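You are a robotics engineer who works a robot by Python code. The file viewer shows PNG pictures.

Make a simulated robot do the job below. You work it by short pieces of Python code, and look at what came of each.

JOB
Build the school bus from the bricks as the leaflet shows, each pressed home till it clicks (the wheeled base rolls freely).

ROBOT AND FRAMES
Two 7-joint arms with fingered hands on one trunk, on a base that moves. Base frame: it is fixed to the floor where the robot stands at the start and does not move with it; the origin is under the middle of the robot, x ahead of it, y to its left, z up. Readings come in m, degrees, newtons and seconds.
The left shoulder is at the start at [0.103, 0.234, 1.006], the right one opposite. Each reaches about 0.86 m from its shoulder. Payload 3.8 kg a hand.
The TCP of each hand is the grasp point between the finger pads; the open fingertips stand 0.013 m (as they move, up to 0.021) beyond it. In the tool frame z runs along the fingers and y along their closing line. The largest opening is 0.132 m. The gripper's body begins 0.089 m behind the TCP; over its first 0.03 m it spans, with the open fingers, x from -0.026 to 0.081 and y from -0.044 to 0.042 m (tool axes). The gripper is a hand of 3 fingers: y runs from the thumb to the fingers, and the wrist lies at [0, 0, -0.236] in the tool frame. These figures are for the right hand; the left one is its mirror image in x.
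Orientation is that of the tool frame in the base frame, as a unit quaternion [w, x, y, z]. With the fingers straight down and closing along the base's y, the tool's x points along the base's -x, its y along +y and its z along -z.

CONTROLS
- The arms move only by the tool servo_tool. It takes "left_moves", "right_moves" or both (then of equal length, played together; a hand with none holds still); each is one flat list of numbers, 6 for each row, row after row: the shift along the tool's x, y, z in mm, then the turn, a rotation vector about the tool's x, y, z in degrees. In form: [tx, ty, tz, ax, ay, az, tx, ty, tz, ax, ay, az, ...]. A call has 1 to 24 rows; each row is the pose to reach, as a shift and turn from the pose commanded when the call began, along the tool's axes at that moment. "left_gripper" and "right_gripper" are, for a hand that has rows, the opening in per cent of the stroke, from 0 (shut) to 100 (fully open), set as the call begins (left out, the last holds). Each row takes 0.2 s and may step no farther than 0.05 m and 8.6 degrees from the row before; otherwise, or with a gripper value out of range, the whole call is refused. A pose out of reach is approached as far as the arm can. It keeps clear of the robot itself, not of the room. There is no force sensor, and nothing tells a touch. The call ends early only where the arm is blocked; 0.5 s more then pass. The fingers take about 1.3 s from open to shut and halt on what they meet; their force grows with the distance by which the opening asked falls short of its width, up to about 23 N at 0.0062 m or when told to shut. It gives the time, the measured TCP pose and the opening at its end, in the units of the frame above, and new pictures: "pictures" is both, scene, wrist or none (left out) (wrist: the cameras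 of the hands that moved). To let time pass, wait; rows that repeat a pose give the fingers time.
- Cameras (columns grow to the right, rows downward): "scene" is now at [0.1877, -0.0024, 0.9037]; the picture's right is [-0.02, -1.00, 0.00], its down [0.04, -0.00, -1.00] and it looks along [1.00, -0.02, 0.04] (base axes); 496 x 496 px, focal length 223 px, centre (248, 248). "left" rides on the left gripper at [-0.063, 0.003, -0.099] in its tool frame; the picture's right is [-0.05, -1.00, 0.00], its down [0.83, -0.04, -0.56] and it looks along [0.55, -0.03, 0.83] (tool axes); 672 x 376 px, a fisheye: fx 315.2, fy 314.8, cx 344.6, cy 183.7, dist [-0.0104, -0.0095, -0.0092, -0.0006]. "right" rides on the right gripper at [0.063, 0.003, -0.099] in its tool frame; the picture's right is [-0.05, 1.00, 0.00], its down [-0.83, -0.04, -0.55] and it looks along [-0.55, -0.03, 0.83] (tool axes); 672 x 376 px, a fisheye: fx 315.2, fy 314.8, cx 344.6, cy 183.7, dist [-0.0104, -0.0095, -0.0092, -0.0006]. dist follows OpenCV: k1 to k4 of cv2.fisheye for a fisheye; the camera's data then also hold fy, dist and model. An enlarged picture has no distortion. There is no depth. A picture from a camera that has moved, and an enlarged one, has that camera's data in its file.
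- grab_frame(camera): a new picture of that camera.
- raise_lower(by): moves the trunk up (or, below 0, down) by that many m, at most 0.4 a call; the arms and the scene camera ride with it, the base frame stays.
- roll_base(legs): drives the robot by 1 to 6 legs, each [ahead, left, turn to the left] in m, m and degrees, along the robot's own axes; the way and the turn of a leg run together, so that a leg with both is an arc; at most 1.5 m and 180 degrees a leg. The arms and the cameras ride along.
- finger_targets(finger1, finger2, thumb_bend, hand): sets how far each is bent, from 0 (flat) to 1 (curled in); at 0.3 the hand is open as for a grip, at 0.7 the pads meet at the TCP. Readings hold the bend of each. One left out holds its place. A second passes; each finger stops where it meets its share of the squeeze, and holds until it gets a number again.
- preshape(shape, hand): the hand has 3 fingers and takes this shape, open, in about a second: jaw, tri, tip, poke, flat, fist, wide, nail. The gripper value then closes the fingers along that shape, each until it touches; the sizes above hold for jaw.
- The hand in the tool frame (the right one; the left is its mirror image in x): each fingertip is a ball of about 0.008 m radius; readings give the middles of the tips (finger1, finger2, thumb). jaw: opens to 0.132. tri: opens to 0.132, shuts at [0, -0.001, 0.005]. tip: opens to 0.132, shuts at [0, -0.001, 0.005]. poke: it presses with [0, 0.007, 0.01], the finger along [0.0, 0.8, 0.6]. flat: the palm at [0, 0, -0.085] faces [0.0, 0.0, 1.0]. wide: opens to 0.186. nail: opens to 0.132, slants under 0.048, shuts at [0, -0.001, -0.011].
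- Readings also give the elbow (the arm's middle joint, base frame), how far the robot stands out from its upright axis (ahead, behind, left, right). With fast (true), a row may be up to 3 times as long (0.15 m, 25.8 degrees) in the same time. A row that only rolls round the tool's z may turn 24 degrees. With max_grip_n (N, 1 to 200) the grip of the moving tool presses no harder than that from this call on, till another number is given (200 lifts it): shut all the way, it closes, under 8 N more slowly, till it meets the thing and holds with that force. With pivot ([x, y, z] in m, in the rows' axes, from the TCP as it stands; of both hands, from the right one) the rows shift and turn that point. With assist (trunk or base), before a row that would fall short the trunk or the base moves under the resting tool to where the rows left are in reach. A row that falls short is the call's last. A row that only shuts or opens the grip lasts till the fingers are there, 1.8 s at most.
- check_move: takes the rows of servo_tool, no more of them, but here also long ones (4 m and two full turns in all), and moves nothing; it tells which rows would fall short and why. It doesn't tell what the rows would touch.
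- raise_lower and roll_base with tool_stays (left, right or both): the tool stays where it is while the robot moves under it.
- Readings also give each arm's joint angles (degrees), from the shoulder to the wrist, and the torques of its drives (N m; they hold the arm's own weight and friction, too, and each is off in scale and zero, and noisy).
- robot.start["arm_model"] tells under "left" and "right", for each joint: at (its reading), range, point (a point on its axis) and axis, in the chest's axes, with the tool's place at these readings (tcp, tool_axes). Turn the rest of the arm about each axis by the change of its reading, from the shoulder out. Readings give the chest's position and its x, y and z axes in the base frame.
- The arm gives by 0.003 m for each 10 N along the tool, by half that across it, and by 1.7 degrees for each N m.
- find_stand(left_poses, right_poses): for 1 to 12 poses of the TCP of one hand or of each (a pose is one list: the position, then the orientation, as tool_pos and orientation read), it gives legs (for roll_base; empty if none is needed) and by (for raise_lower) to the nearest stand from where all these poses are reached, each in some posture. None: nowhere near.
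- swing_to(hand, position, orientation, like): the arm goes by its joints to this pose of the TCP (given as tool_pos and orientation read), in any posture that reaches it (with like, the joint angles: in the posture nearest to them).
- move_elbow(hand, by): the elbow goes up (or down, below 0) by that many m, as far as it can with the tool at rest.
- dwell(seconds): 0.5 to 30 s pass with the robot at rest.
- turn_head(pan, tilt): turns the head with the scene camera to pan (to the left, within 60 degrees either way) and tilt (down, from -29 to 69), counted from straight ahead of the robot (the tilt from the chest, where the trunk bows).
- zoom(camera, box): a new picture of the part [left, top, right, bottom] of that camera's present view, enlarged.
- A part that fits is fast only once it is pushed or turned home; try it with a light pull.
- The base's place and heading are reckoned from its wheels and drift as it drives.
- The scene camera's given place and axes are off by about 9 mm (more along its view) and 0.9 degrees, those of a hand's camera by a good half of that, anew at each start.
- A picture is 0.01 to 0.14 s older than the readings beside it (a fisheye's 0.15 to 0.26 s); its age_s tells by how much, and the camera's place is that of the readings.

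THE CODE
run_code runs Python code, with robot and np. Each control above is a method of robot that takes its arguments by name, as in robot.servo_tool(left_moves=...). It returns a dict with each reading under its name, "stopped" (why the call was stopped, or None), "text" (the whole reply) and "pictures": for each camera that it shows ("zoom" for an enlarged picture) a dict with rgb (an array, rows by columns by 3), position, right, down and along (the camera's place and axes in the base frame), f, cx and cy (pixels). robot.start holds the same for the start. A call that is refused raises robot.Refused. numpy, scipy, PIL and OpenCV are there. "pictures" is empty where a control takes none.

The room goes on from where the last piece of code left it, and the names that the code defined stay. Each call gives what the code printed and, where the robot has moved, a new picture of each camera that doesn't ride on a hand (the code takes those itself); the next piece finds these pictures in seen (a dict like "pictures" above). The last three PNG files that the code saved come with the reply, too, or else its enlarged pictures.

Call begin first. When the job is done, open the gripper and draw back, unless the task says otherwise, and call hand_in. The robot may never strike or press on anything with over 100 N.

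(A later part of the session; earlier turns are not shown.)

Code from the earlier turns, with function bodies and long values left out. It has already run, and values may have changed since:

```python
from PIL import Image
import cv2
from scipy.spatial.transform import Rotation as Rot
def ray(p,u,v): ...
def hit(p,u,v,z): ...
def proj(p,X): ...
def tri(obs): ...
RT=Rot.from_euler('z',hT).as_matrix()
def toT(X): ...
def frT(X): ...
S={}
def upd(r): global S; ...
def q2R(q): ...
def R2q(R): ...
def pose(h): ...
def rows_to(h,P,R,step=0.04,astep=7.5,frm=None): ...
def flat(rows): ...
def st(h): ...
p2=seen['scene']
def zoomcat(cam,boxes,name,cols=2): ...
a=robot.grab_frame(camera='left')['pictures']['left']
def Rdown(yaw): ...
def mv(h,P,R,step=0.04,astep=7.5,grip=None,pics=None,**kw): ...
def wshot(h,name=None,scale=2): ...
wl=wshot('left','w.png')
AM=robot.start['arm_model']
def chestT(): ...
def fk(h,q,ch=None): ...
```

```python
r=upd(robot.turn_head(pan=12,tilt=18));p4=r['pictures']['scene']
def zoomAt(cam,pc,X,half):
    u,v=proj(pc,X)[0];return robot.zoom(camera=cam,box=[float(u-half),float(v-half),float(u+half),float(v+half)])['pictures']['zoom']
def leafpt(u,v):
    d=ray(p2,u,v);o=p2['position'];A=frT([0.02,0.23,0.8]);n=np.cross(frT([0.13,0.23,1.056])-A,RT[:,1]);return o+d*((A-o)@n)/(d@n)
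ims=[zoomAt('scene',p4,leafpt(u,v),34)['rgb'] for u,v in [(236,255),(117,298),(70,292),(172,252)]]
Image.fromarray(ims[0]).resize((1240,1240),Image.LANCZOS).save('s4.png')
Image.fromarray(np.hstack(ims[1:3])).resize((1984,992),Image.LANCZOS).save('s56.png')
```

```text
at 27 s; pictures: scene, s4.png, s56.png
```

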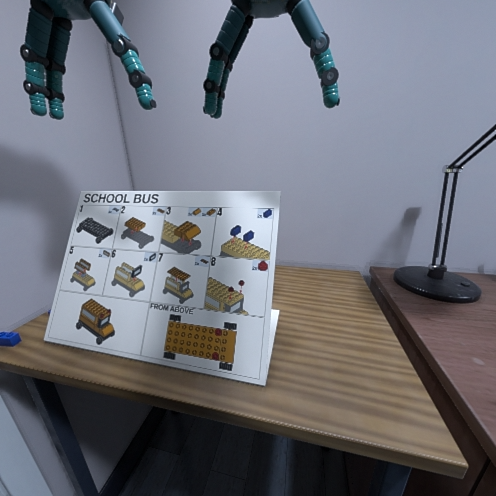

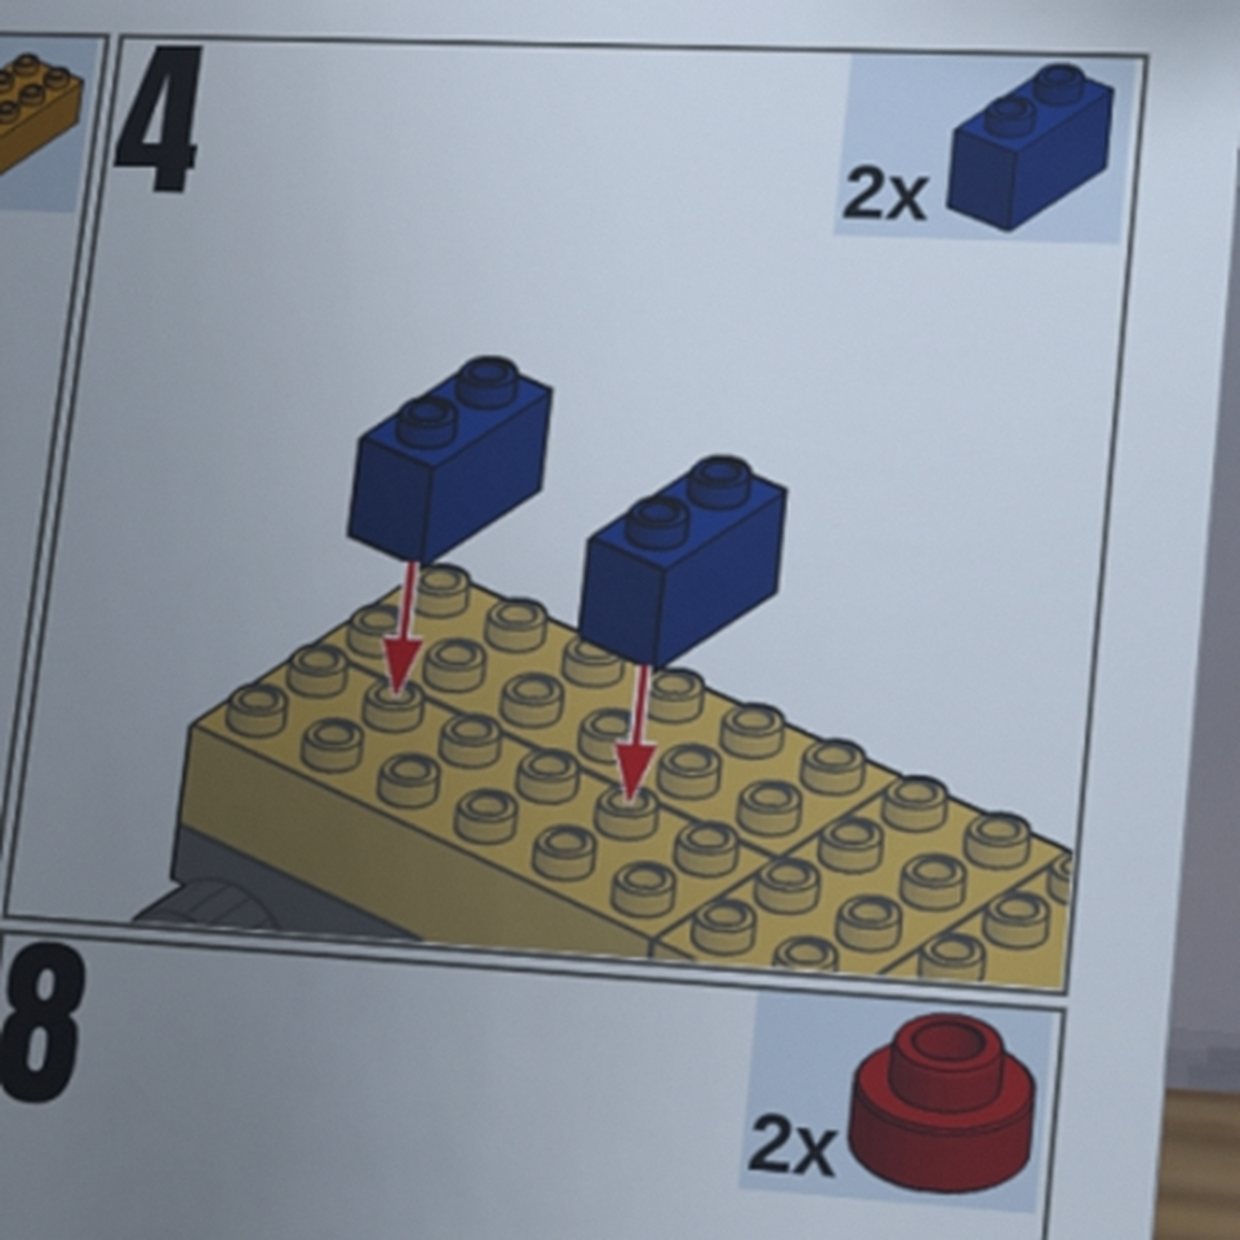

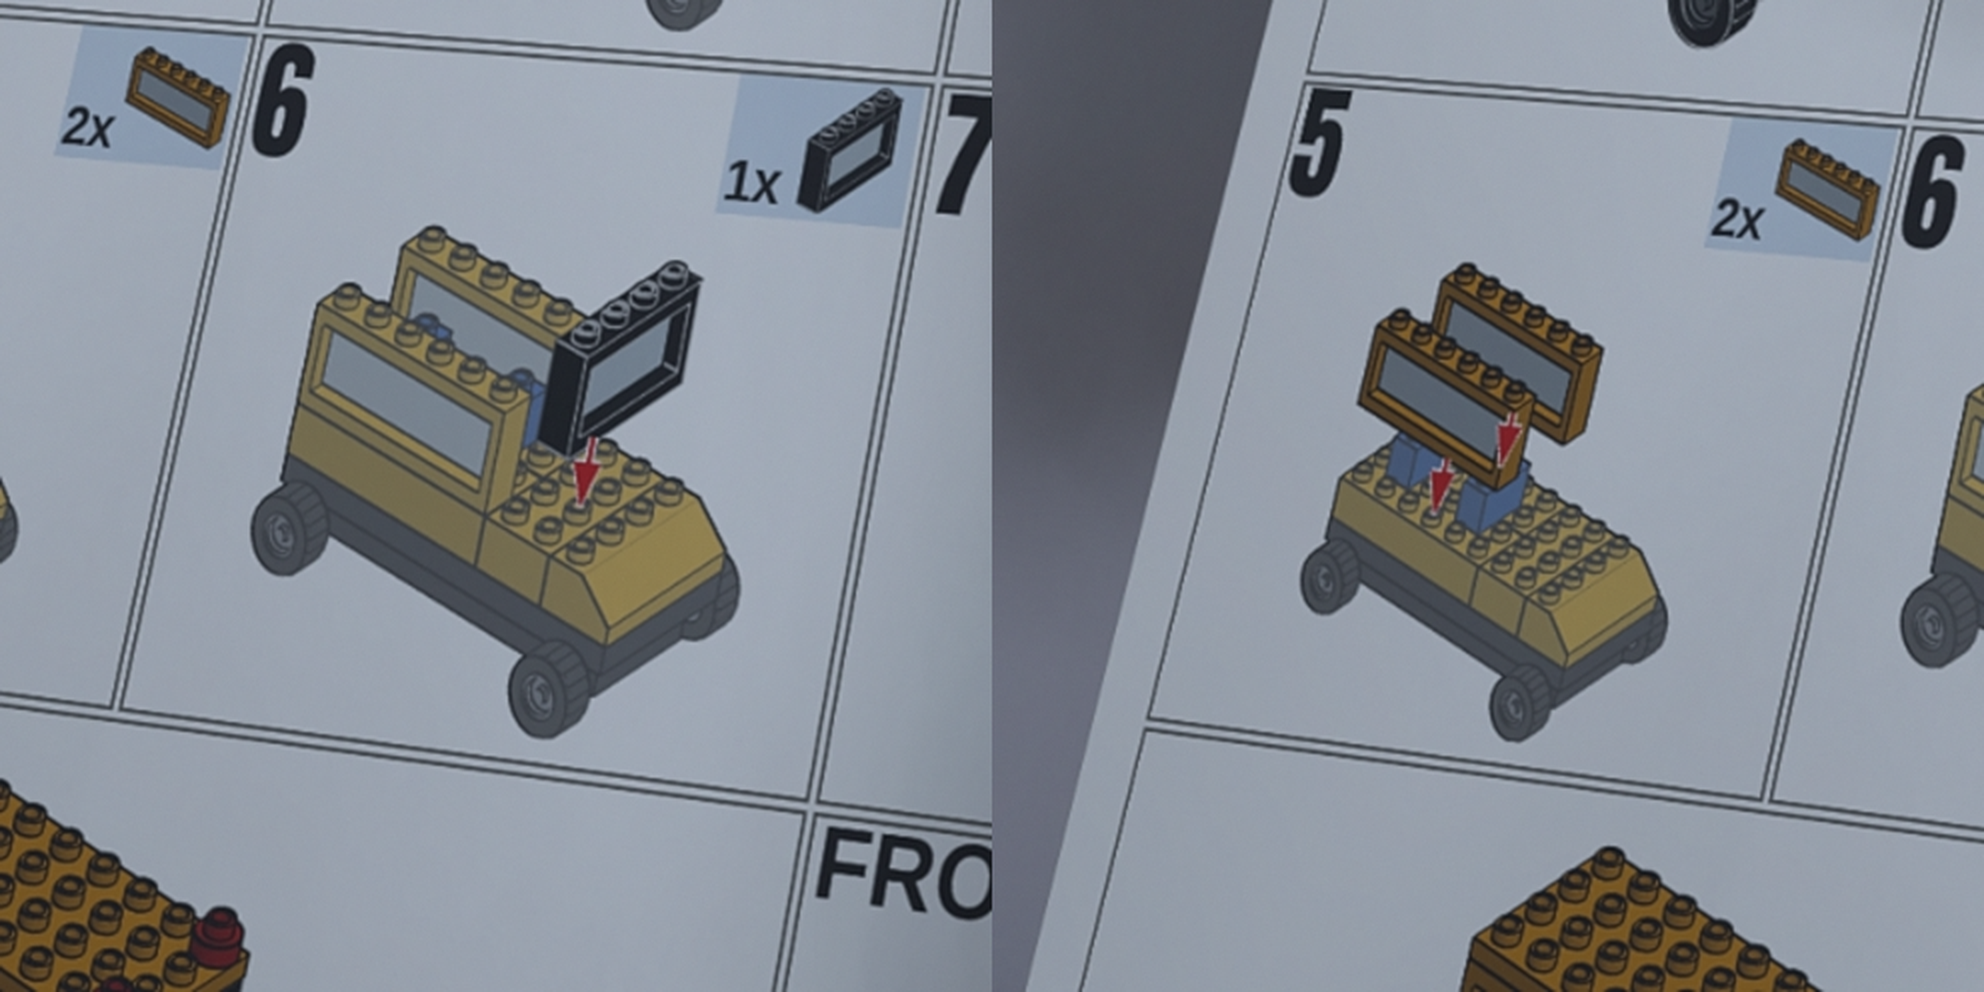

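```python
r=upd(robot.roll_base(legs=[[0.19,0.0,0]]))
print(S['robot x, y, heading'],toT([*S['robot x, y, heading'][:2],0]));st('left');st('right')
wl=wshot('left','wl.png');wr=wshot('right','wr.png')
```

```text
[0.6374, 0.0834, -24.7] [-0.248   0.1871  0.    ]
left T [0.2466 0.4607 1.1652] elbowT [0.0132 0.6216 1.3044] w 0.132 q [104.9, 67.6, -68.5, 81.8, -74.7, 107.0, -49.6]
right T [0.2927 0.2449 1.1617] elbowT [0.0522 0.0943 1.3089] w 0.1319 q [122.3, 5.3, -73.1, 15.7, 100.9, -106.7, -52.1]
at 29 s; pictures: scene, wl.png, wr.png
```

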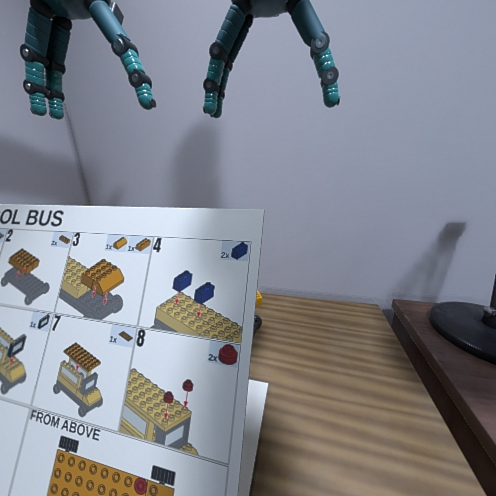

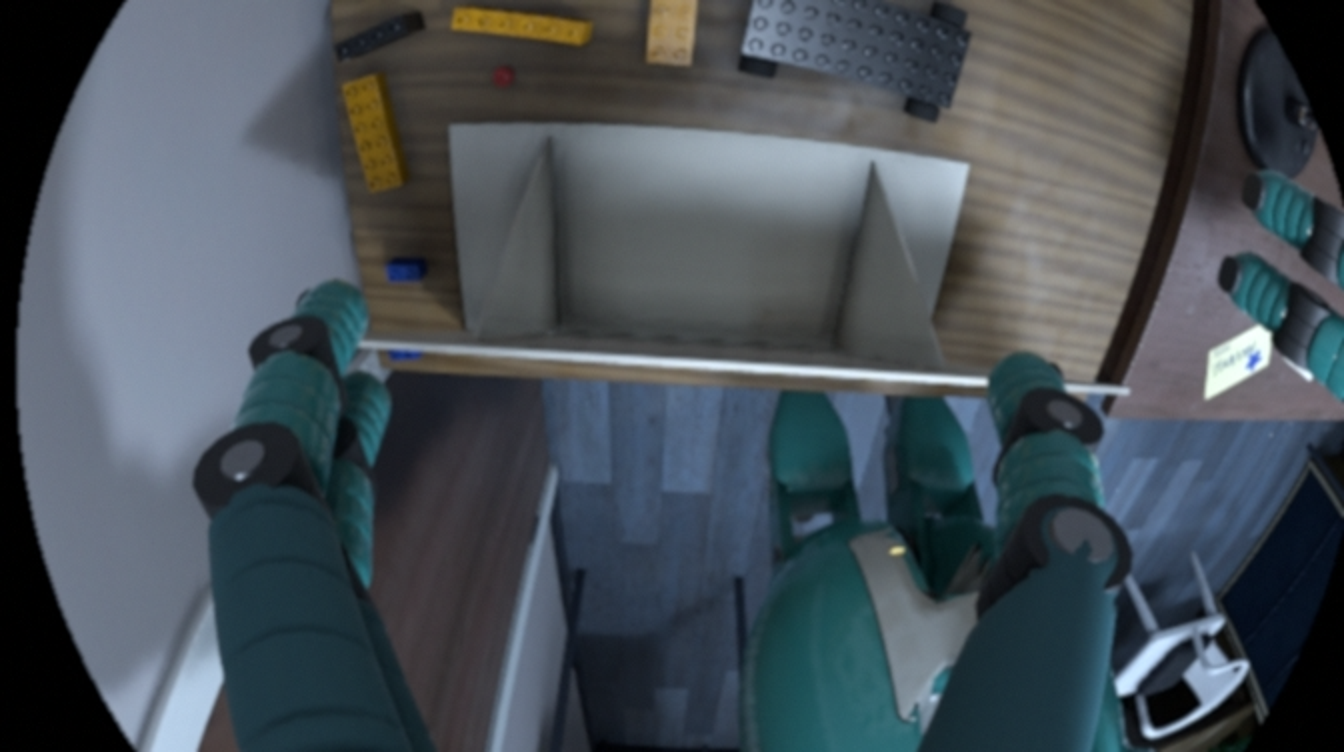

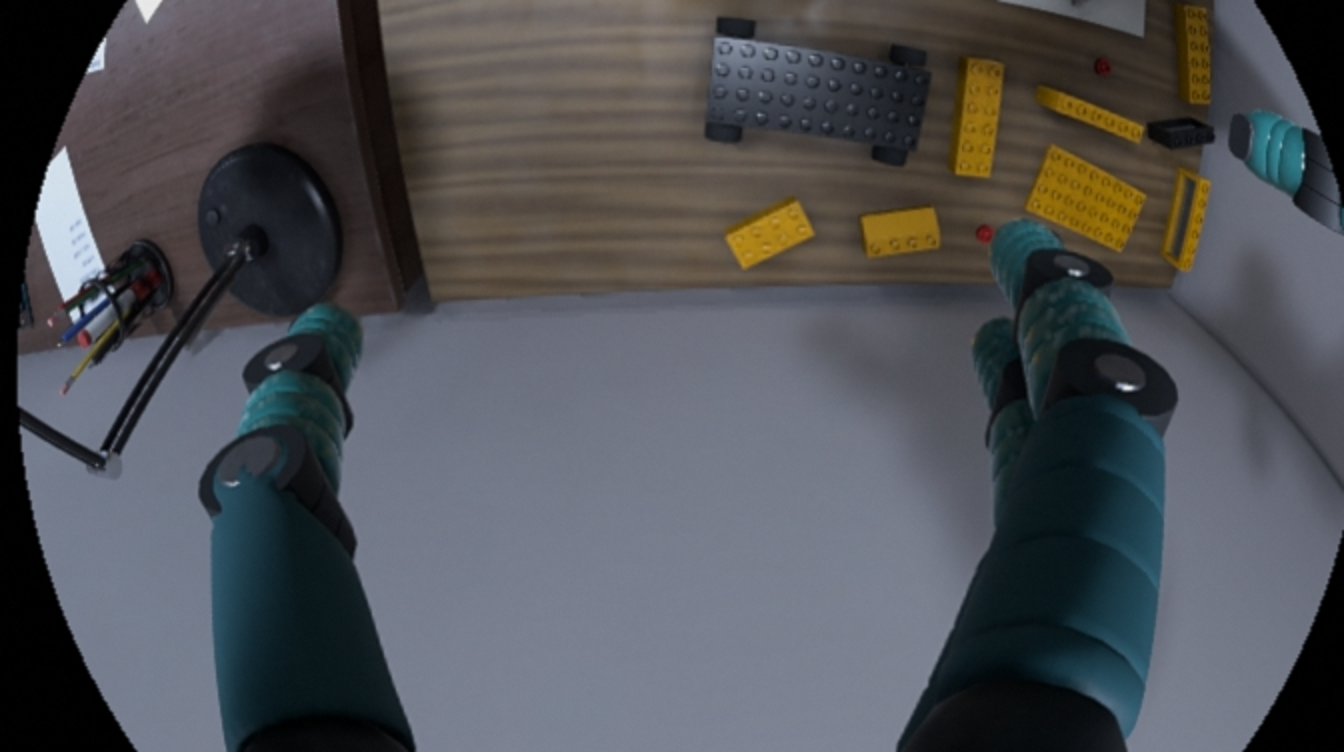

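```python
for n,a_,b_ in [('red1',(503,76),(1102,66)),('footL',(450,125),(1144,37)),('2x6 near c',(670,64),(984,59)),('wheel',(922,108),(735,27)),('wheel2',(757,66),(907,55))]:
    print(n,toT(tri([(wl,a_[0]/2,a_[1]/2),(wr,b_[0]/2,b_[1]/2)])))
def ortho(p,z,x0=-0.08,x1=0.5,y0=-0.08,y1=0.82,res=0.0007,grid=0.05):
    xs=np.arange(x1,x0,-res);ys=np.arange(y1,y0,-res)
    X,Y=np.meshgrid(xs,ys,indexing='ij')
    P=frT(np.stack([X.ravel(),Y.ravel(),np.full(X.size,z)],1))
    uv=proj(p,P).astype(np.float32)
    im=cv2.remap(p['rgb'],uv[:,0].reshape(X.shape)-0.5*0,uv[:,1].reshape(X.shape)-0.5*0,cv2.INTER_CUBIC)
    im=np.ascontiguousarray(im)
    if grid:
        for gx in np.arange(np.ceil(x0/grid)*grid,x1,grid):
            r_=int(round((x1-gx)/res));cv2.line(im,(0,r_),(12,r_),(0,255,0),1);cv2.putText(im,'%.3g'%round(gx,3),(14,r_+4),0,0.45,(0,255,0),1)
            for gy in np.arange(np.ceil(y0/grid)*grid,y1,grid):
                c_=int(round((y1-gy)/res));cv2.drawMarker(im,(c_,r_),(0,255,0),cv2.MARKER_CROSS,5,1)
        for gy in np.arange(np.ceil(y0/grid)*grid,y1,grid):
            c_=int(round((y1-gy)/res));cv2.putText(im,'%.3g'%round(gy,3),(c_-14,14),0,0.45,(0,255,0),1)
    return im
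Image.fromarray(ortho(wl,0.80)).save('ol.png');Image.fromarray(ortho(wr,0.80)).save('or.png')
```

```text
red1 [0.2557 0.6072 0.7732]
footL [0.2183 0.6514 0.78  ]
2x6 near c [0.2659 0.4773 0.7874]
wheel [0.2507 0.2811 0.7849]
wheel2 [0.2685 0.413  0.7833]
at 29 s; pictures: ol.png, or.png
```

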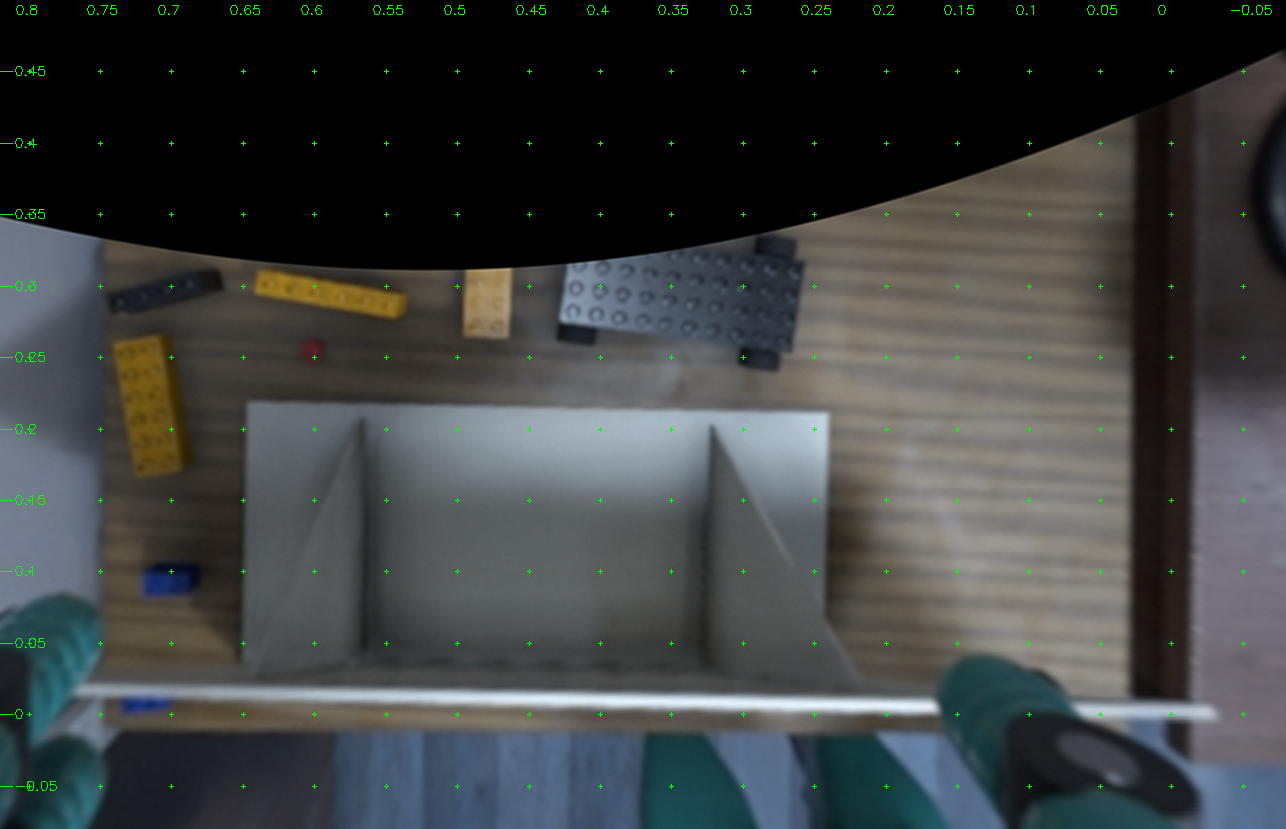

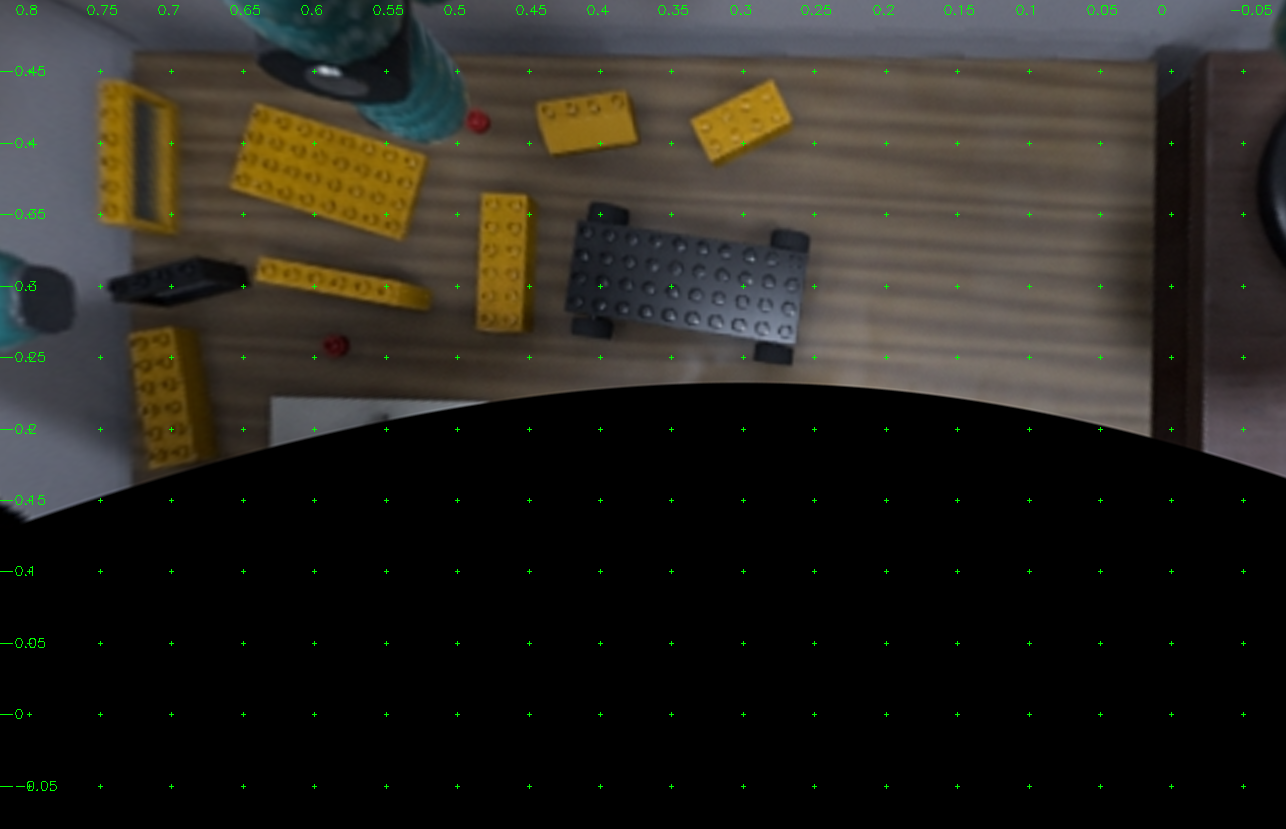

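```python
r=robot.zoom(camera='right',box=[340,0,490,140]);z=r['pictures']['zoom'];print(r['text']);print({k:v for k,v in z.items() if k!='rgb'},z['rgb'].shape)
r=robot.zoom(camera='right',box=[470,0,620,140]);z=r['pictures']['zoom'];print({k:v for k,v in z.items() if k!='rgb'},z['rgb'].shape)
r=robot.zoom(camera='left',box=[150,0,330,190]);z=r['pictures']['zoom'];print({k:v for k,v in z.items() if k!='rgb'},z['rgb'].shape)
print({k:v for k,v in wr.items() if k!='rgb'})
import os;print(os.cpu_count(), cv2.__version__)
```

```text
3.57 times; it has an f, cx and cy of its own
{'position': array([ 1.098 , -0.0603,  1.261 ]), 'right': array([ 0.4618,  0.8869, -0.0008]), 'down': array([ 0.7377, -0.3836,  0.5555]), 'along': array([ 0.4925, -0.257 , -0.8315]), 'f': 1126.6, 'cx': 18.5, 'cy': 827.9, 'age_s': 0.209} (672, 672, 3)
{'position': array([ 1.098 , -0.0603,  1.261 ]), 'right': array([ 0.4618,  0.8869, -0.0008]), 'down': array([ 0.7377, -0.3836,  0.5555]), 'along': array([ 0.4925, -0.257 , -0.8315]), 'f': 557.5, 'cx': -236.5, 'cy': 680.5, 'age_s': 0.209} (672, 672, 3)
{'position': array([1.2591, 0.1046, 1.2627]), 'right': array([-0.3696, -0.9292, -0.0038]), 'down': array([-0.7787,  0.3075,  0.547 ]), 'along': array([-0.5071,  0.2051, -0.8371]), 'f': 811.7, 'cx': 700.3, 'cy': 653.0, 'age_s': 0.251} (672, 672, 3)
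{'position': array([ 1.098 , -0.0603,  1.261 ]), 'right': array([ 0.4618,  0.8869, -0.0008]), 'down': array([ 0.7377, -0.3836,  0.5555]), 'along': array([ 0.4925, -0.257 , -0.8315]), 'f': 315.2, 'cx': 344.6, 'cy': 183.7, 'fy': 314.8, 'dist': array([-0.0104, -0.0095, -0.0092, -0.0006]), 'model': 'fisheye', 'age_s': 0.209}
2 4.12.0
at 29 s; pictures: 055_zoom.png, 056_zoom.png, 057_zoom.png
```

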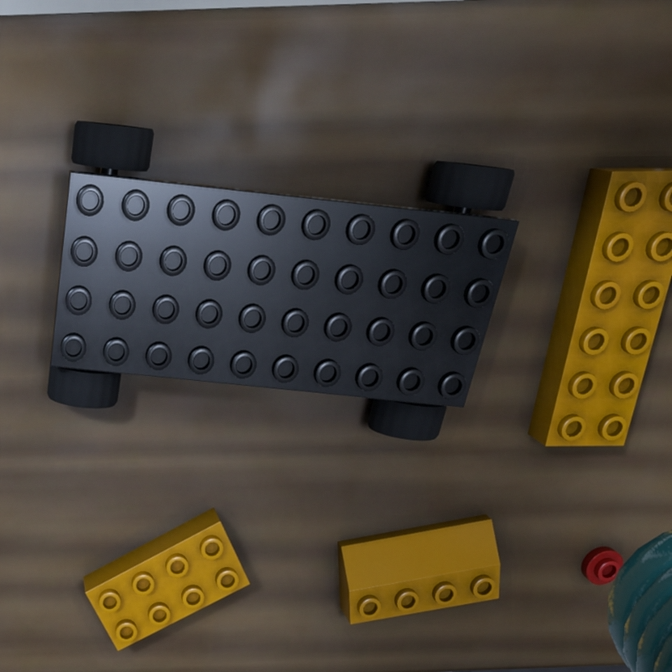

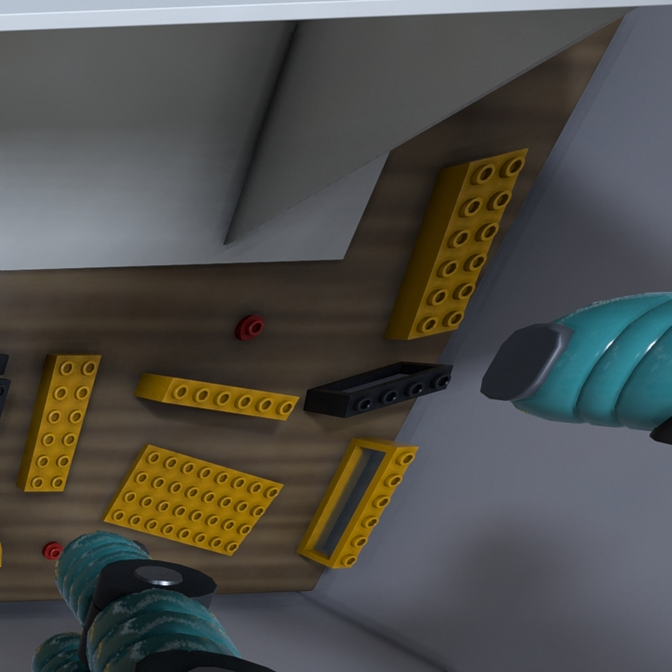

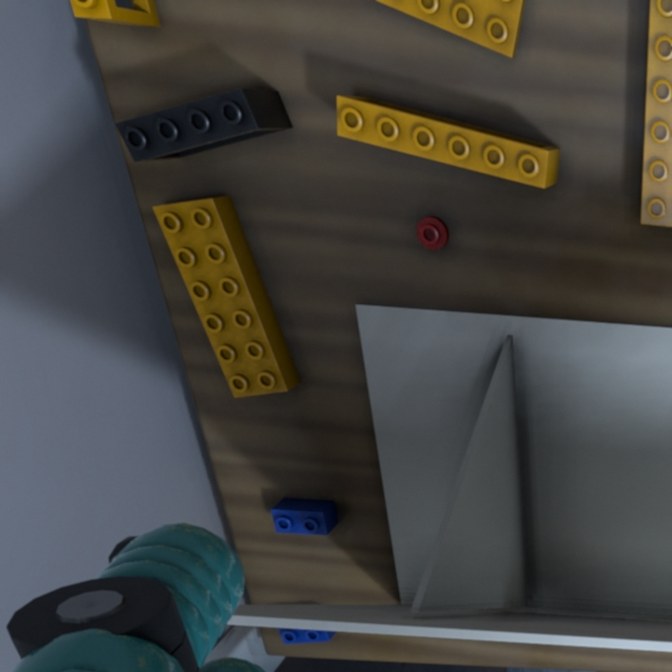

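```python
r=upd(robot.turn_head(pan=15,tilt=-29));p5=r['pictures']['scene']
z=robot.zoom(camera='scene',box=[60,60,420,420])['pictures']['zoom']
im=cv2.resize(z['rgb'],None,fx=2,fy=2,interpolation=cv2.INTER_CUBIC)
for h in('left','right'):
    P,R=pose(h)
    for zz in np.arange(0,-0.31,-0.05):
        for (dx,dy) in [(0,0),(0,0.05),(0,-0.05)]:
            u,v=proj(z,P+R@[dx,dy,zz])[0]*2;cv2.circle(im,(int(u),int(v)),3,(255,0,0),-1)
Image.fromarray(im).save('hands.png')
```

```text
at 30 s; pictures: scene, hands.png
```

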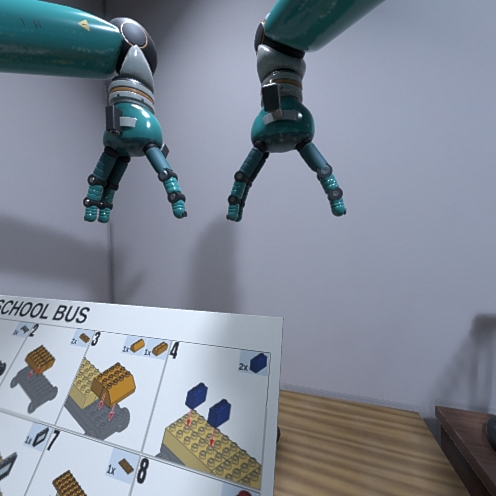

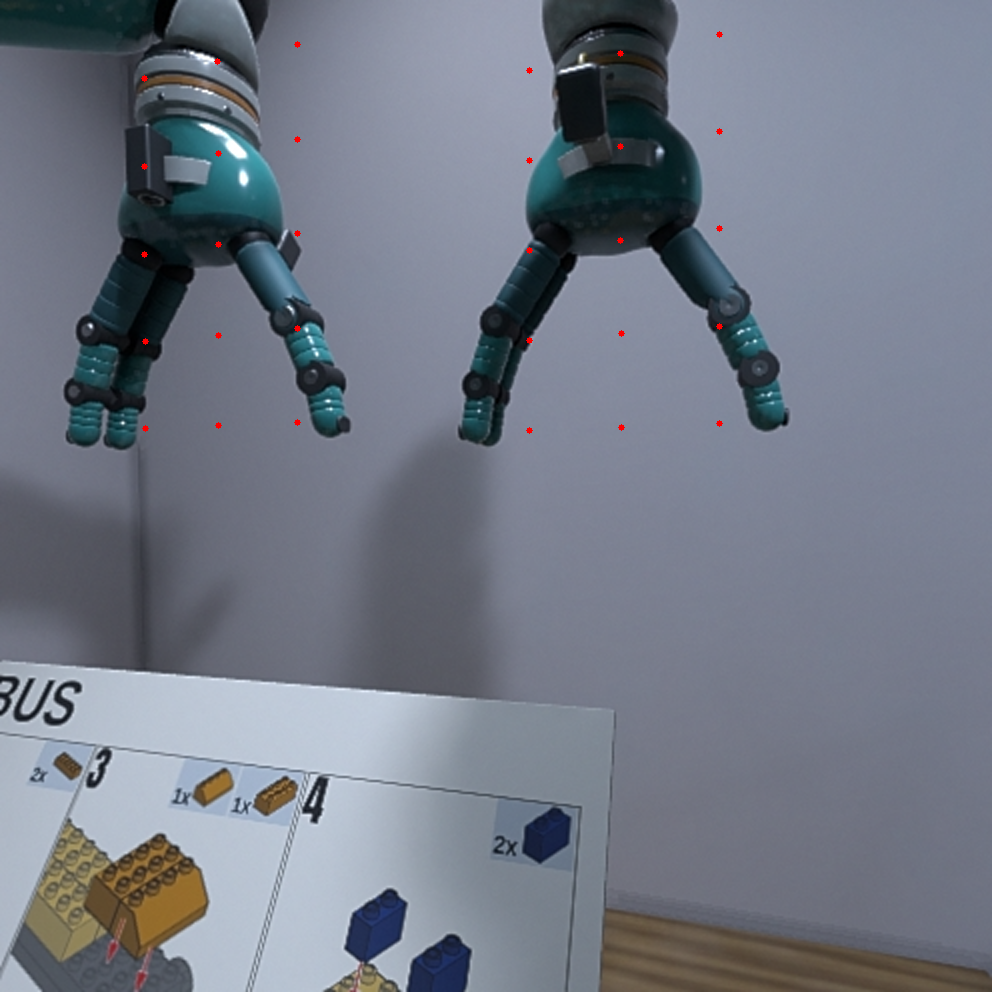

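```python
print('leaf TR',toT(tri([(wl,1128/2,391/2),(p5,283,317)])))
for u,v in [(400,346),(700,362),(1000,383)]:
    print(toT(hit(wl,u/2,v/2,1.06)))
lib=r'''
import numpy as np,cv2
from scipy.spatial.transform import Rotation as Rot
from scipy.optimize import least_squares
'''
ENV=dict(back=0.47,left=0.77,lx0=0.025,lx1=0.135,lz1=1.062,ly0=0.228,ly1=0.657,zt=0.79)
def seg_d(P,a,b):
    a=np.array(a);b=np.array(b);t=np.clip((P-a)@(b-a)/((b-a)@(b-a)),0,1);return np.linalg.norm(P-a-t[:,None]*(b-a),axis=1)
def box_d(P,c,Rb,hs):
    q=np.abs((P-c)@Rb)-hs;return np.linalg.norm(np.maximum(q,0),axis=1)+np.minimum(q.max(1),0)
def handsph(h,w):
    L=[]
    for z,r_ in[(-0.236,0.046),(-0.2,0.04),(-0.17,0.039),(-0.125,0.046)]: L.append([0,0,z,r_])
    for sx in(1,-1):
        for z in(-0.103,-0.13): L.append([sx*0.064,0,z,0.021])
    yt=w/2+0.008
    for sy,xs in((1,(0.014,-0.014)),(-1,(0,))):
        for x in xs:
            for t in np.linspace(0,1,6):
                y=0.028+(yt-0.028)*t+0.022*np.sin(np.pi*t)*(1-0.5*w/0.132)
                L.append([x,sy*y,-0.098+0.103*t,0.012-0.004*t])
    return np.array(L)
def armsph(h,q,w=None,ch=None):
    P,tcp,Rt,A=fk(h,q,ch);w=S[h+'_width'] if w is None else w
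    L=[[*(P[1]+(P[3]-P[1])*t),0.075-0.007*t] for t in np.linspace(0,1,7)]+[[*(P[3]+(P[5]-P[3])*t),0.064-0.02*t] for t in np.linspace(0,1,9)[1:]]
    H=handsph(h,w);H[:,:3]=H[:,:3]@Rt.T+tcp
    A=np.vstack([L,H]);A[:,:3]=toT(A[:,:3]);return A
def clear(h,q,w=None,ch=None):
    A=armsph(h,q,w,ch);P=A[:,:3];r_=A[:,3];E=ENV;d={}
    d['back']=(E['back']-P[:,0]-r_).min();d['left']=(E['left']-P[:,1]-r_).min()
    d['frame']=(box_d(P,np.array([-0.06,E['left']+0.02,1]),np.eye(3),np.array([0.06,0.03,1.1]))-r_).min()
    d['handle']=(box_d(P,np.array([-0.19,E['left']-0.02,1.03]),np.eye(3),np.array([0.08,0.05,0.025]))-r_).min()
    a=np.array([E['lx0'],0,E['zt']]);b=np.array([E['lx1'],0,E['lz1']]);u=(b-a)/np.linalg.norm(b-a)
    Rb=np.array([u,[0,1,0],np.cross(u,[0,1,0])]).T
    c=(a+b)/2+[0,(E['ly0']+E['ly1'])/2,0]
    dl=(box_d(P,c,Rb,np.array([np.linalg.norm(b-a)/2,(E['ly1']-E['ly0'])/2,0.003]))-r_).min()
    dy=E['ly0']-0.228
    for y in(0.322+dy,0.568+dy): dl=min(dl,(seg_d(P,[E['lx0']+0.185,y,E['zt']],[E['lx0']+0.07,y,0.96])-r_).min())
    d['leaf']=dl
    d['lamp']=min((seg_d(P,[0.15,-0.14+dy,1.16],[0.17,-0.14+dy,1.2])-0.085-r_).min(),(seg_d(P,[0.19,-0.14+dy,1.26],[0.38,-0.126+dy,1.09])-0.04-r_).min(),(seg_d(P,[0.38,-0.126+dy,0.8],[0.38,-0.126+dy,1.09])-0.02-r_).min(),(box_d(P,np.array([0.37,-0.14+dy,0.81]),np.eye(3),np.array([.08,.08,.03]))-r_).min())
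    m=r_>0.015
    d['table']=(box_d(P[m],np.array([0.22,0.,E['zt']-0.05]),np.eye(3),np.array([0.245,0.8,0.05]))-r_[m]).min()
    return d
def cmin(d):
    k=min(d,key=d.get);return k,round(float(d[k]),3)
def ik(h,P,R,q0,ch=None,it=60,lock=None):
    q=np.array(q0,float);rg=np.array(AM[h]['range'])
    for i in range(it):
        J0,tcp,Rt,A=fk(h,q,ch)
        e=np.r_[P-tcp,0.25*Rot.from_matrix(R@Rt.T).as_rotvec()]
        if np.linalg.norm(e)<2e-4:break
        J=np.vstack([np.cross(A,tcp-J0).T,0.25*A.T])
        free=np.ones(7,bool)
        if lock is not None: free[lock]=False
        for k in range(3):
            Jf=J*free;dq=np.degrees(Jf.T@np.linalg.solve(Jf@Jf.T+1e-4*np.eye(6),e))
            bad=((q>=rg[:,1]-1e-6)&(dq>0))|((q<=rg[:,0]+1e-6)&(dq<0))
            if not bad.any():break
            free&=~bad
        dq*=min(1,12/max(1e-9,np.abs(dq).max()));q=np.clip(q+dq,rg[:,0],rg[:,1])
    return q,np.linalg.norm(e)
def st(h):
    p,R=pose(h);Rt=RT.T@R
    print(h,'T',toT(p),'z',Rt[:,2].round(3),'yaw %.1f'%np.degrees(np.arctan2(-Rt[0,1],Rt[1,1])),'elb',toT(S[h+'_elbow']).round(3),'w',S[h+'_width'],'q',S[h+'_joint angles'],cmin(clear(h,S[h+'_joint angles'])))
def go(h,PT,R,seg=0.06,aseg=20,margin=0.012,step=0.03,grip=None,verbose=False,**kw):
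    P=frT(PT)
    for it in range(40):
        p0,R0=pose(h);d=P-p0;rv=Rot.from_matrix(R@R0.T).as_rotvec()
        n=max(1,int(np.ceil(np.linalg.norm(d)/seg)),int(np.ceil(np.degrees(np.linalg.norm(rv))/aseg)))
        p1_=p0+d/n;R1=Rot.from_rotvec(rv/n).as_matrix()@R0
        q0=S[h+'_joint angles'];c0=cmin(clear(h,q0))
        q,e=ik(h,p1_,R1,q0);c=cmin(clear(h,q,None if grip is None else max(S[h+'_width'],grip/100*0.132)))
        if c[1]<margin and c[1]<c0[1]-0.0005:
            print('HALT predicted',c,q.round(0));st(h);return False
        if e>0.004: print('HALT reach',round(e,4),q.round(0));st(h);return False
        r=mv(h,p1_,R1,step=step,grip=grip,**kw)
        if verbose: st(h)
        pe=np.linalg.norm(pose(h)[0]-p1_)
        if r.get('stopped') or pe>0.008:
            print('SHORT',pe,[l for l in r['text'].split('\n') if ':' not in l[:30]]);st(h);return False
        if n==1:return True
for h in('left','right'): st(h);print({k:round(float(v),3) for k,v in clear(h,S[h+'_joint angles']).items()})
```

```text
leaf TR [0.1666 0.2354 1.0495]
[0.1802 0.5771 1.06  ]
[0.1788 0.4553 1.06  ]
[0.1752 0.3264 1.06  ]
left T [0.2475 0.46   1.1644] z [ 0.007  0.004 -1.   ] yaw -0.1 elb [0.013 0.622 1.304] w 0.132 q [105.0, 67.7, -68.5, 81.9, -74.6, 107.1, -49.6] ('frame', 0.07)
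{'back': 0.139, 'left': 0.079, 'frame': 0.07, 'handle': 0.193, 'leaf': 0.129, 'lamp': 0.442, 'table': 0.379}
right T [0.2925 0.2439 1.1619] z [-0.002 -0.    -1.   ] yaw 0.1 elb [0.051 0.095 1.306] w 0.1319 q [122.5, 4.9, -73.1, 14.7, 100.9, -106.8, -52.6] ('back', 0.092)
{'back': 0.092, 'left': 0.443, 'frame': 0.513, 'handle': 0.546, 'leaf': 0.163, 'lamp': 0.13, 'table': 0.385}
at 30 s; pictures: none, as the robot has not moved
```

```python
ENV.update(lx0=0.025,lx1=0.177,lz1=1.052,ly0=0.232,ly1=0.657)
def Rt_(yaw,tx=0,ty=0):
    # fingers lean toward +x' by tx, toward +y' by ty (deg)
    rv=np.array([ty,-tx,0.])
    return RT@Rot.from_rotvec(rv,degrees=True).as_matrix()@Rot.from_euler('z',yaw,degrees=True).as_matrix()@np.diag([-1.,1,-1])
r=upd(robot.turn_head(pan=-5,tilt=20))
print(go('left',[0.22,0.50,1.16],Rt_(0)));st('left')
print(go('right',[0.27,0.15,1.12],Rt_(0),verbose=True))
print(go('right',[0.29,0.22,0.98],Rt_(0),verbose=True))
wr=wshot('right','wr.png')
```

```text
True
left T [0.2181 0.4991 1.1606] z [-0.003 -0.005 -1.   ] yaw -0.1 elb [-0.02   0.657  1.311] w 0.132 q [105.3, 76.4, -71.3, 88.8, -71.3, 105.3, -51.3] ('frame', 0.037)
right T [0.2814 0.1987 1.1431] z [-0.002 -0.002 -1.   ] yaw 0.1 elb [ 0.083 -0.013  1.306] w 0.1319 q [115.6, 24.0, -73.0, 50.4, 103.7, -102.8, -37.2] ('lamp', 0.031)
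HALT predicted ('lamp', -0.015) [ 111.   35.  -73.   67.  104. -100.  -33.]
right T [0.2814 0.1987 1.1431] z [-0.002 -0.002 -1.   ] yaw 0.1 elb [ 0.083 -0.013  1.306] w 0.1319 q [115.6, 24.0, -73.0, 50.4, 103.7, -102.8, -37.2] ('lamp', 0.031)
False
HALT predicted ('lamp', 0.008) [111.  24. -75.  55. 102. -98. -35.]
right T [0.2814 0.1987 1.1431] z [-0.002 -0.002 -1.   ] yaw 0.1 elb [ 0.083 -0.013  1.306] w 0.1319 q [115.6, 24.0, -73.0, 50.4, 103.7, -102.8, -37.2] ('lamp', 0.031)
False
at 34 s; pictures: scene, wr.png
```

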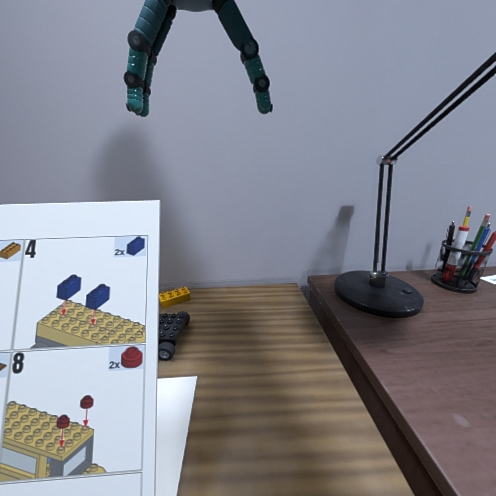

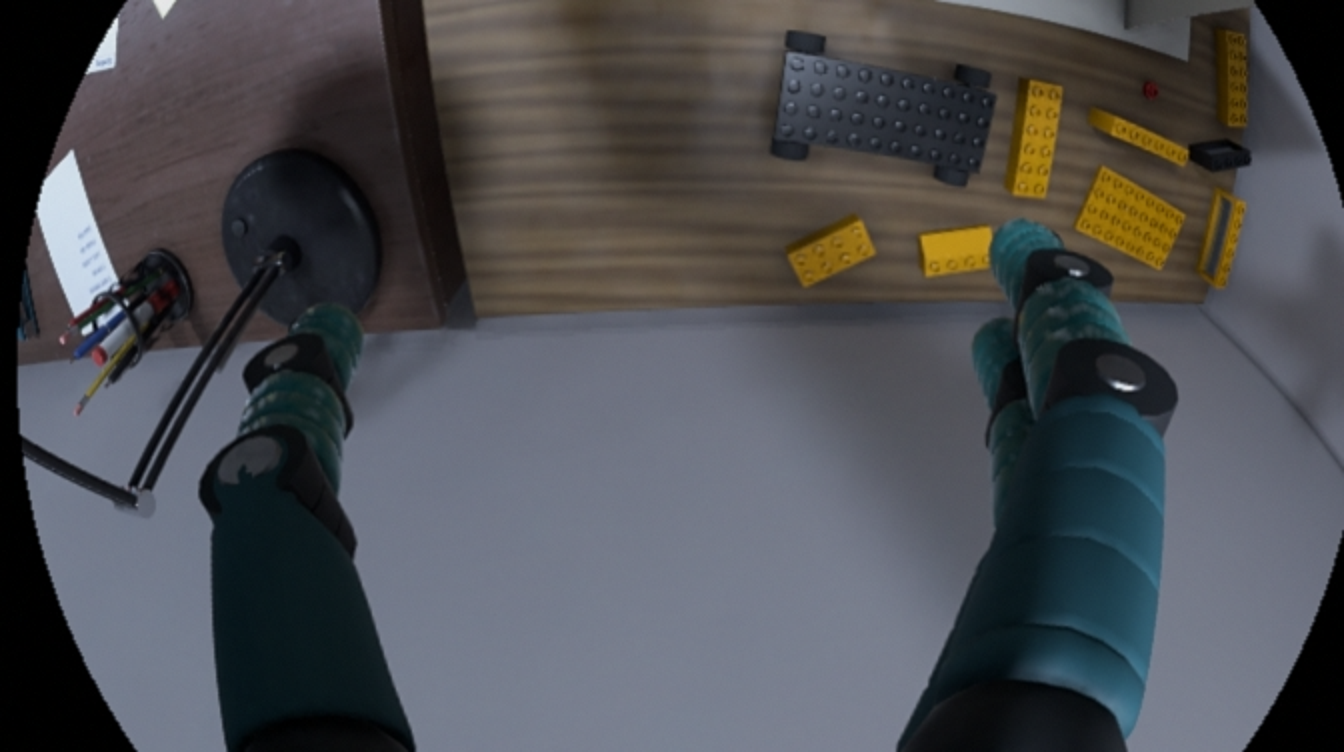

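```python
print(go('left',[0.25,0.46,1.16],Rt_(0)));st('left')
r=upd(robot.roll_base(legs=[[-0.33,0.0,0]]))
print(toT([*S['robot x, y, heading'][:2],0]));st('left');st('right')
def swivel(h,P,R,ch=None,w=None,seeds=None):
    out=[]
    for j3 in range(-145,146,10):
        for s5 in (100,-80):
            sg=1 if s5<0 else -1
            q0=[80,20,j3,60,s5,sg*60,0]
            q,e=ik(h,P,R,q0,ch,lock=2,it=40)
            if e<1e-3:
                out.append((q.round(0),toT(fk(h,q,ch)[0][3]).round(3),cmin(clear(h,q,w,ch))))
    return out
def Rax(z,y):
    z=np.array(z,float);z/=np.linalg.norm(z);y=np.array(y,float);y-=z*(y@z);y/=np.linalg.norm(y)
    return RT@np.array([np.cross(y,z),y,z]).T
for o in swivel('right',frT([-0.2,0.0,0.92]),Rax([1,0.3,-0.4],[0,1,0])): print(o)
```

```text
True
left T [0.2489 0.4588 1.1611] z [-0.001  0.004 -1.   ] yaw 0.0 elb [0.014 0.62  1.312] w 0.132 q [107.0, 67.4, -71.8, 81.3, -73.3, 105.9, -49.9] ('frame', 0.074)
[-0.5713  0.1863  0.    ]
left T [-0.0809  0.463   1.1609] z [-0.003  0.005 -1.   ] yaw 0.6 elb [-0.318  0.619  1.312] w 0.132 q [106.9, 67.4, -71.8, 81.2, -73.3, 105.8, -50.0] ('left', 0.082)
right T [-0.0472  0.2038  1.1419] z [-0.002 -0.002 -1.   ] yaw 0.6 elb [-0.239 -0.01   1.307] w 0.1319 q [115.6, 23.9, -73.0, 50.2, 103.7, -102.8, -37.3] ('leaf', 0.213)
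at 37 s; pictures: scene
```

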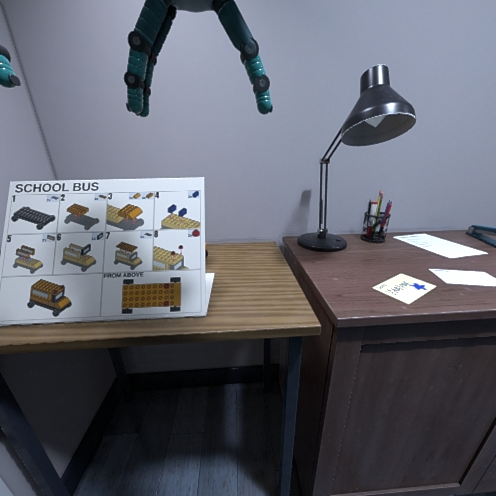

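```python
def fk_fast(h,q):
    m=AMc[h];dq=np.radians(np.asarray(q)-m['at']);R=np.eye(3);t=np.zeros(3);P=np.empty((7,3));A=np.empty((7,3))
    for i in range(7):
        P[i]=R@m['pt'][i]+t;A[i]=R@m['ax'][i]
        Ri=np.eye(3)+np.sin(dq[i])*m['K'][i]+(1-np.cos(dq[i]))*m['K2'][i]
        t=R@(m['pt'][i]-Ri@m['pt'][i])+t;R=R@Ri
    return P,R@m['tcp']+t,R@m['Rt'],A
AMc={}
for h in AM:
    ax=np.array(AM[h]['axis']);ax/=np.linalg.norm(ax,axis=1)[:,None]
    K=np.array([[[0,-a[2],a[1]],[a[2],0,-a[0]],[-a[1],a[0],0]] for a in ax])
    AMc[h]=dict(at=np.array(AM[h]['at']),pt=np.array(AM[h]['point']),ax=ax,K=K,K2=K@K,tcp=np.array(AM[h]['tcp']),Rt=Rot.from_matrix(np.array(AM[h]['tool_axes']).T).as_matrix())
def fk(h,q,ch=None):
    P,tcp,Rt,A=fk_fast(h,q);c,Rc=chestT() if ch is None else ch
    return P@Rc.T+c,Rc@tcp+c,Rc@Rt,A@Rc.T
def swivel(h,P,R,ch=None,w=None,j3s=range(-145,146,15)):
    out=[];rg=np.array(AM[h]['range'])
    W=P-0.236*R[:,2]
    for j3 in j3s:
        for seed in ([60,20,j3,60,0,0,0],[130,70,j3,60,0,0,0]):
            q=np.array(seed,float)
            for it in range(60):
                J0,_,_,A=fk(h,q,ch);e=W-J0[5]
                if np.linalg.norm(e)<1e-4:break
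                J=np.cross(A,J0[5]-J0).T[:,[0,1,3]];dq=np.degrees(J.T@np.linalg.solve(J@J.T+1e-4*np.eye(3),e));dq*=min(1,15/np.abs(dq).max())
                q[[0,1,3]]+=dq;q=np.clip(q,rg[:,0],rg[:,1])
            if np.linalg.norm(e)>1e-3: continue
            for s5 in(-120,-40,40,120):
              for s6 in(-60,60):
                qq=q.copy();qq[4:]=[s5,s6,0]
                for it in range(40):
                    _,_,Rt,A=fk(h,qq,ch);e=Rot.from_matrix(R@Rt.T).as_rotvec()
                    if np.linalg.norm(e)<1e-3:break
                    J=A[4:].T;dq=np.degrees(J.T@np.linalg.solve(J@J.T+1e-3*np.eye(3),e));dq*=min(1,30/np.abs(dq).max());qq[4:]+=dq
                qq[4:]=(qq[4:]+180)%360-180
                if np.linalg.norm(e)<2e-3 and (qq>=rg[:,0]).all() and (qq<=rg[:,1]).all() and not any(np.abs(o[0]-qq).max()<3 for o in out):
                    out.append((qq.round(0),toT(fk(h,qq,ch)[0][3]).round(3),cmin(clear(h,qq,w,ch))))
    return out
import time;t=time.time()
for o in swivel('right',frT([-0.2,0.0,0.92]),Rax([1,0.3,-0.4],[0,1,0]),j3s=range(-90,60,15)): print(o)
print(time.time()-t)
```

```text
0.4442436695098877
at 37 s; pictures: none, as the robot has not moved
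```

```python
for o in swivel('right',frT([-0.15,-0.03,0.92]),Rax([1,0.1,-0.2],[0,1,0]),j3s=range(-60,40,15)): print(o)
print()
for o in swivel('right',frT([-0.15,-0.03,0.92]),Rax([1,0.1,-0.2],[0,-1,0]),j3s=range(-60,40,15)): print(o)
```

```text
(array([ 22.,  65., -60., 138., -41., -68.,   5.]), array([-0.475, -0.33 ,  1.028]), ('table', 0.232))
(array([ 10.,  57., -45., 137., -39., -60.,  -6.]), array([-0.524, -0.315,  0.987]), ('table', 0.232))
(array([ -2.,  44., -30., 137., -34., -49., -24.]), array([-0.583, -0.271,  0.936]), ('table', 0.232))
(array([ -2.,  44., -30., 137., 146.,  49., 156.]), array([-0.583, -0.271,  0.936]), ('table', 0.232))
(array([-11.,  21., -15., 136., -16., -38., -59.]), array([-0.644, -0.167,  0.884]), ('table', 0.232))
(array([ -15.,   -9.,    0.,  136.,   18.,  -38., -113.]), array([-0.661, -0.005,  0.873]), ('table', 0.232))
(array([ -15.,   -9.,    0.,  136., -162.,   38.,   67.]), array([-0.661, -0.005,  0.873]), ('table', 0.232))

(array([ 22.,  65., -60., 138., 139.,  68.,   5.]), array([-0.475, -0.33 ,  1.028]), ('table', 0.232))
(array([ 10.,  57., -45., 137., 141.,  60.,  -6.]), array([-0.524, -0.315,  0.987]), ('table', 0.232))
(array([ -2.,  44., -30., 137., -34., -49., 156.]), array([-0.583, -0.271,  0.936]), ('table', 0.232))
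(array([ -2.,  44., -30., 137., 146.,  49., -24.]), array([-0.583, -0.271,  0.936]), ('table', 0.232))
(array([-11.,  21., -15., 136., -16., -38., 121.]), array([-0.644, -0.167,  0.884]), ('table', 0.232))
(array([-15.,  -9.,   0., 136.,  18., -38.,  67.]), array([-0.661, -0.005,  0.873]), ('table', 0.232))
(array([ -15.,   -9.,    0.,  136., -162.,   38., -113.]), array([-0.661, -0.005,  0.873]), ('table', 0.232))
at 37 s; pictures: none, as the robot has not moved
```

```python
print(go('right',[-0.15,0.03,1.0],Rax([1,0.1,-1],[0,1,0]),seg=0.1));st('right')
Rp=Rax([1,0.1,-0.2],[0,1,0])
r=upd(robot.swing_to(hand='right',position=frT([-0.15,-0.03,0.92]).tolist(),orientation=R2q(Rp),like=[-8,30,-20,136,-25,-42,-45]));st('right');print(S['stands out'])
wr=wshot('right','wr.png')
```

```text
True
right T [-0.1482  0.0294  0.9992] z [ 0.705  0.07  -0.706] yaw 2.9 elb [-0.354 -0.232  0.994] w 0.132 q [42.7, 41.9, -28.2, 144.1, 28.0, -109.7, -28.5] ('lamp', 0.255)
right T [-0.1491 -0.0312  0.9214] z [ 0.976  0.096 -0.197] yaw 5.4 elb [-0.625 -0.215  0.902] w 0.132 q [-7.9, 30.7, -20.3, 136.3, -24.4, -41.4, -43.0] ('table', 0.232)
[0.583, 0.28, 0.501, 0.471]
at 44 s; pictures: scene, wr.png
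```

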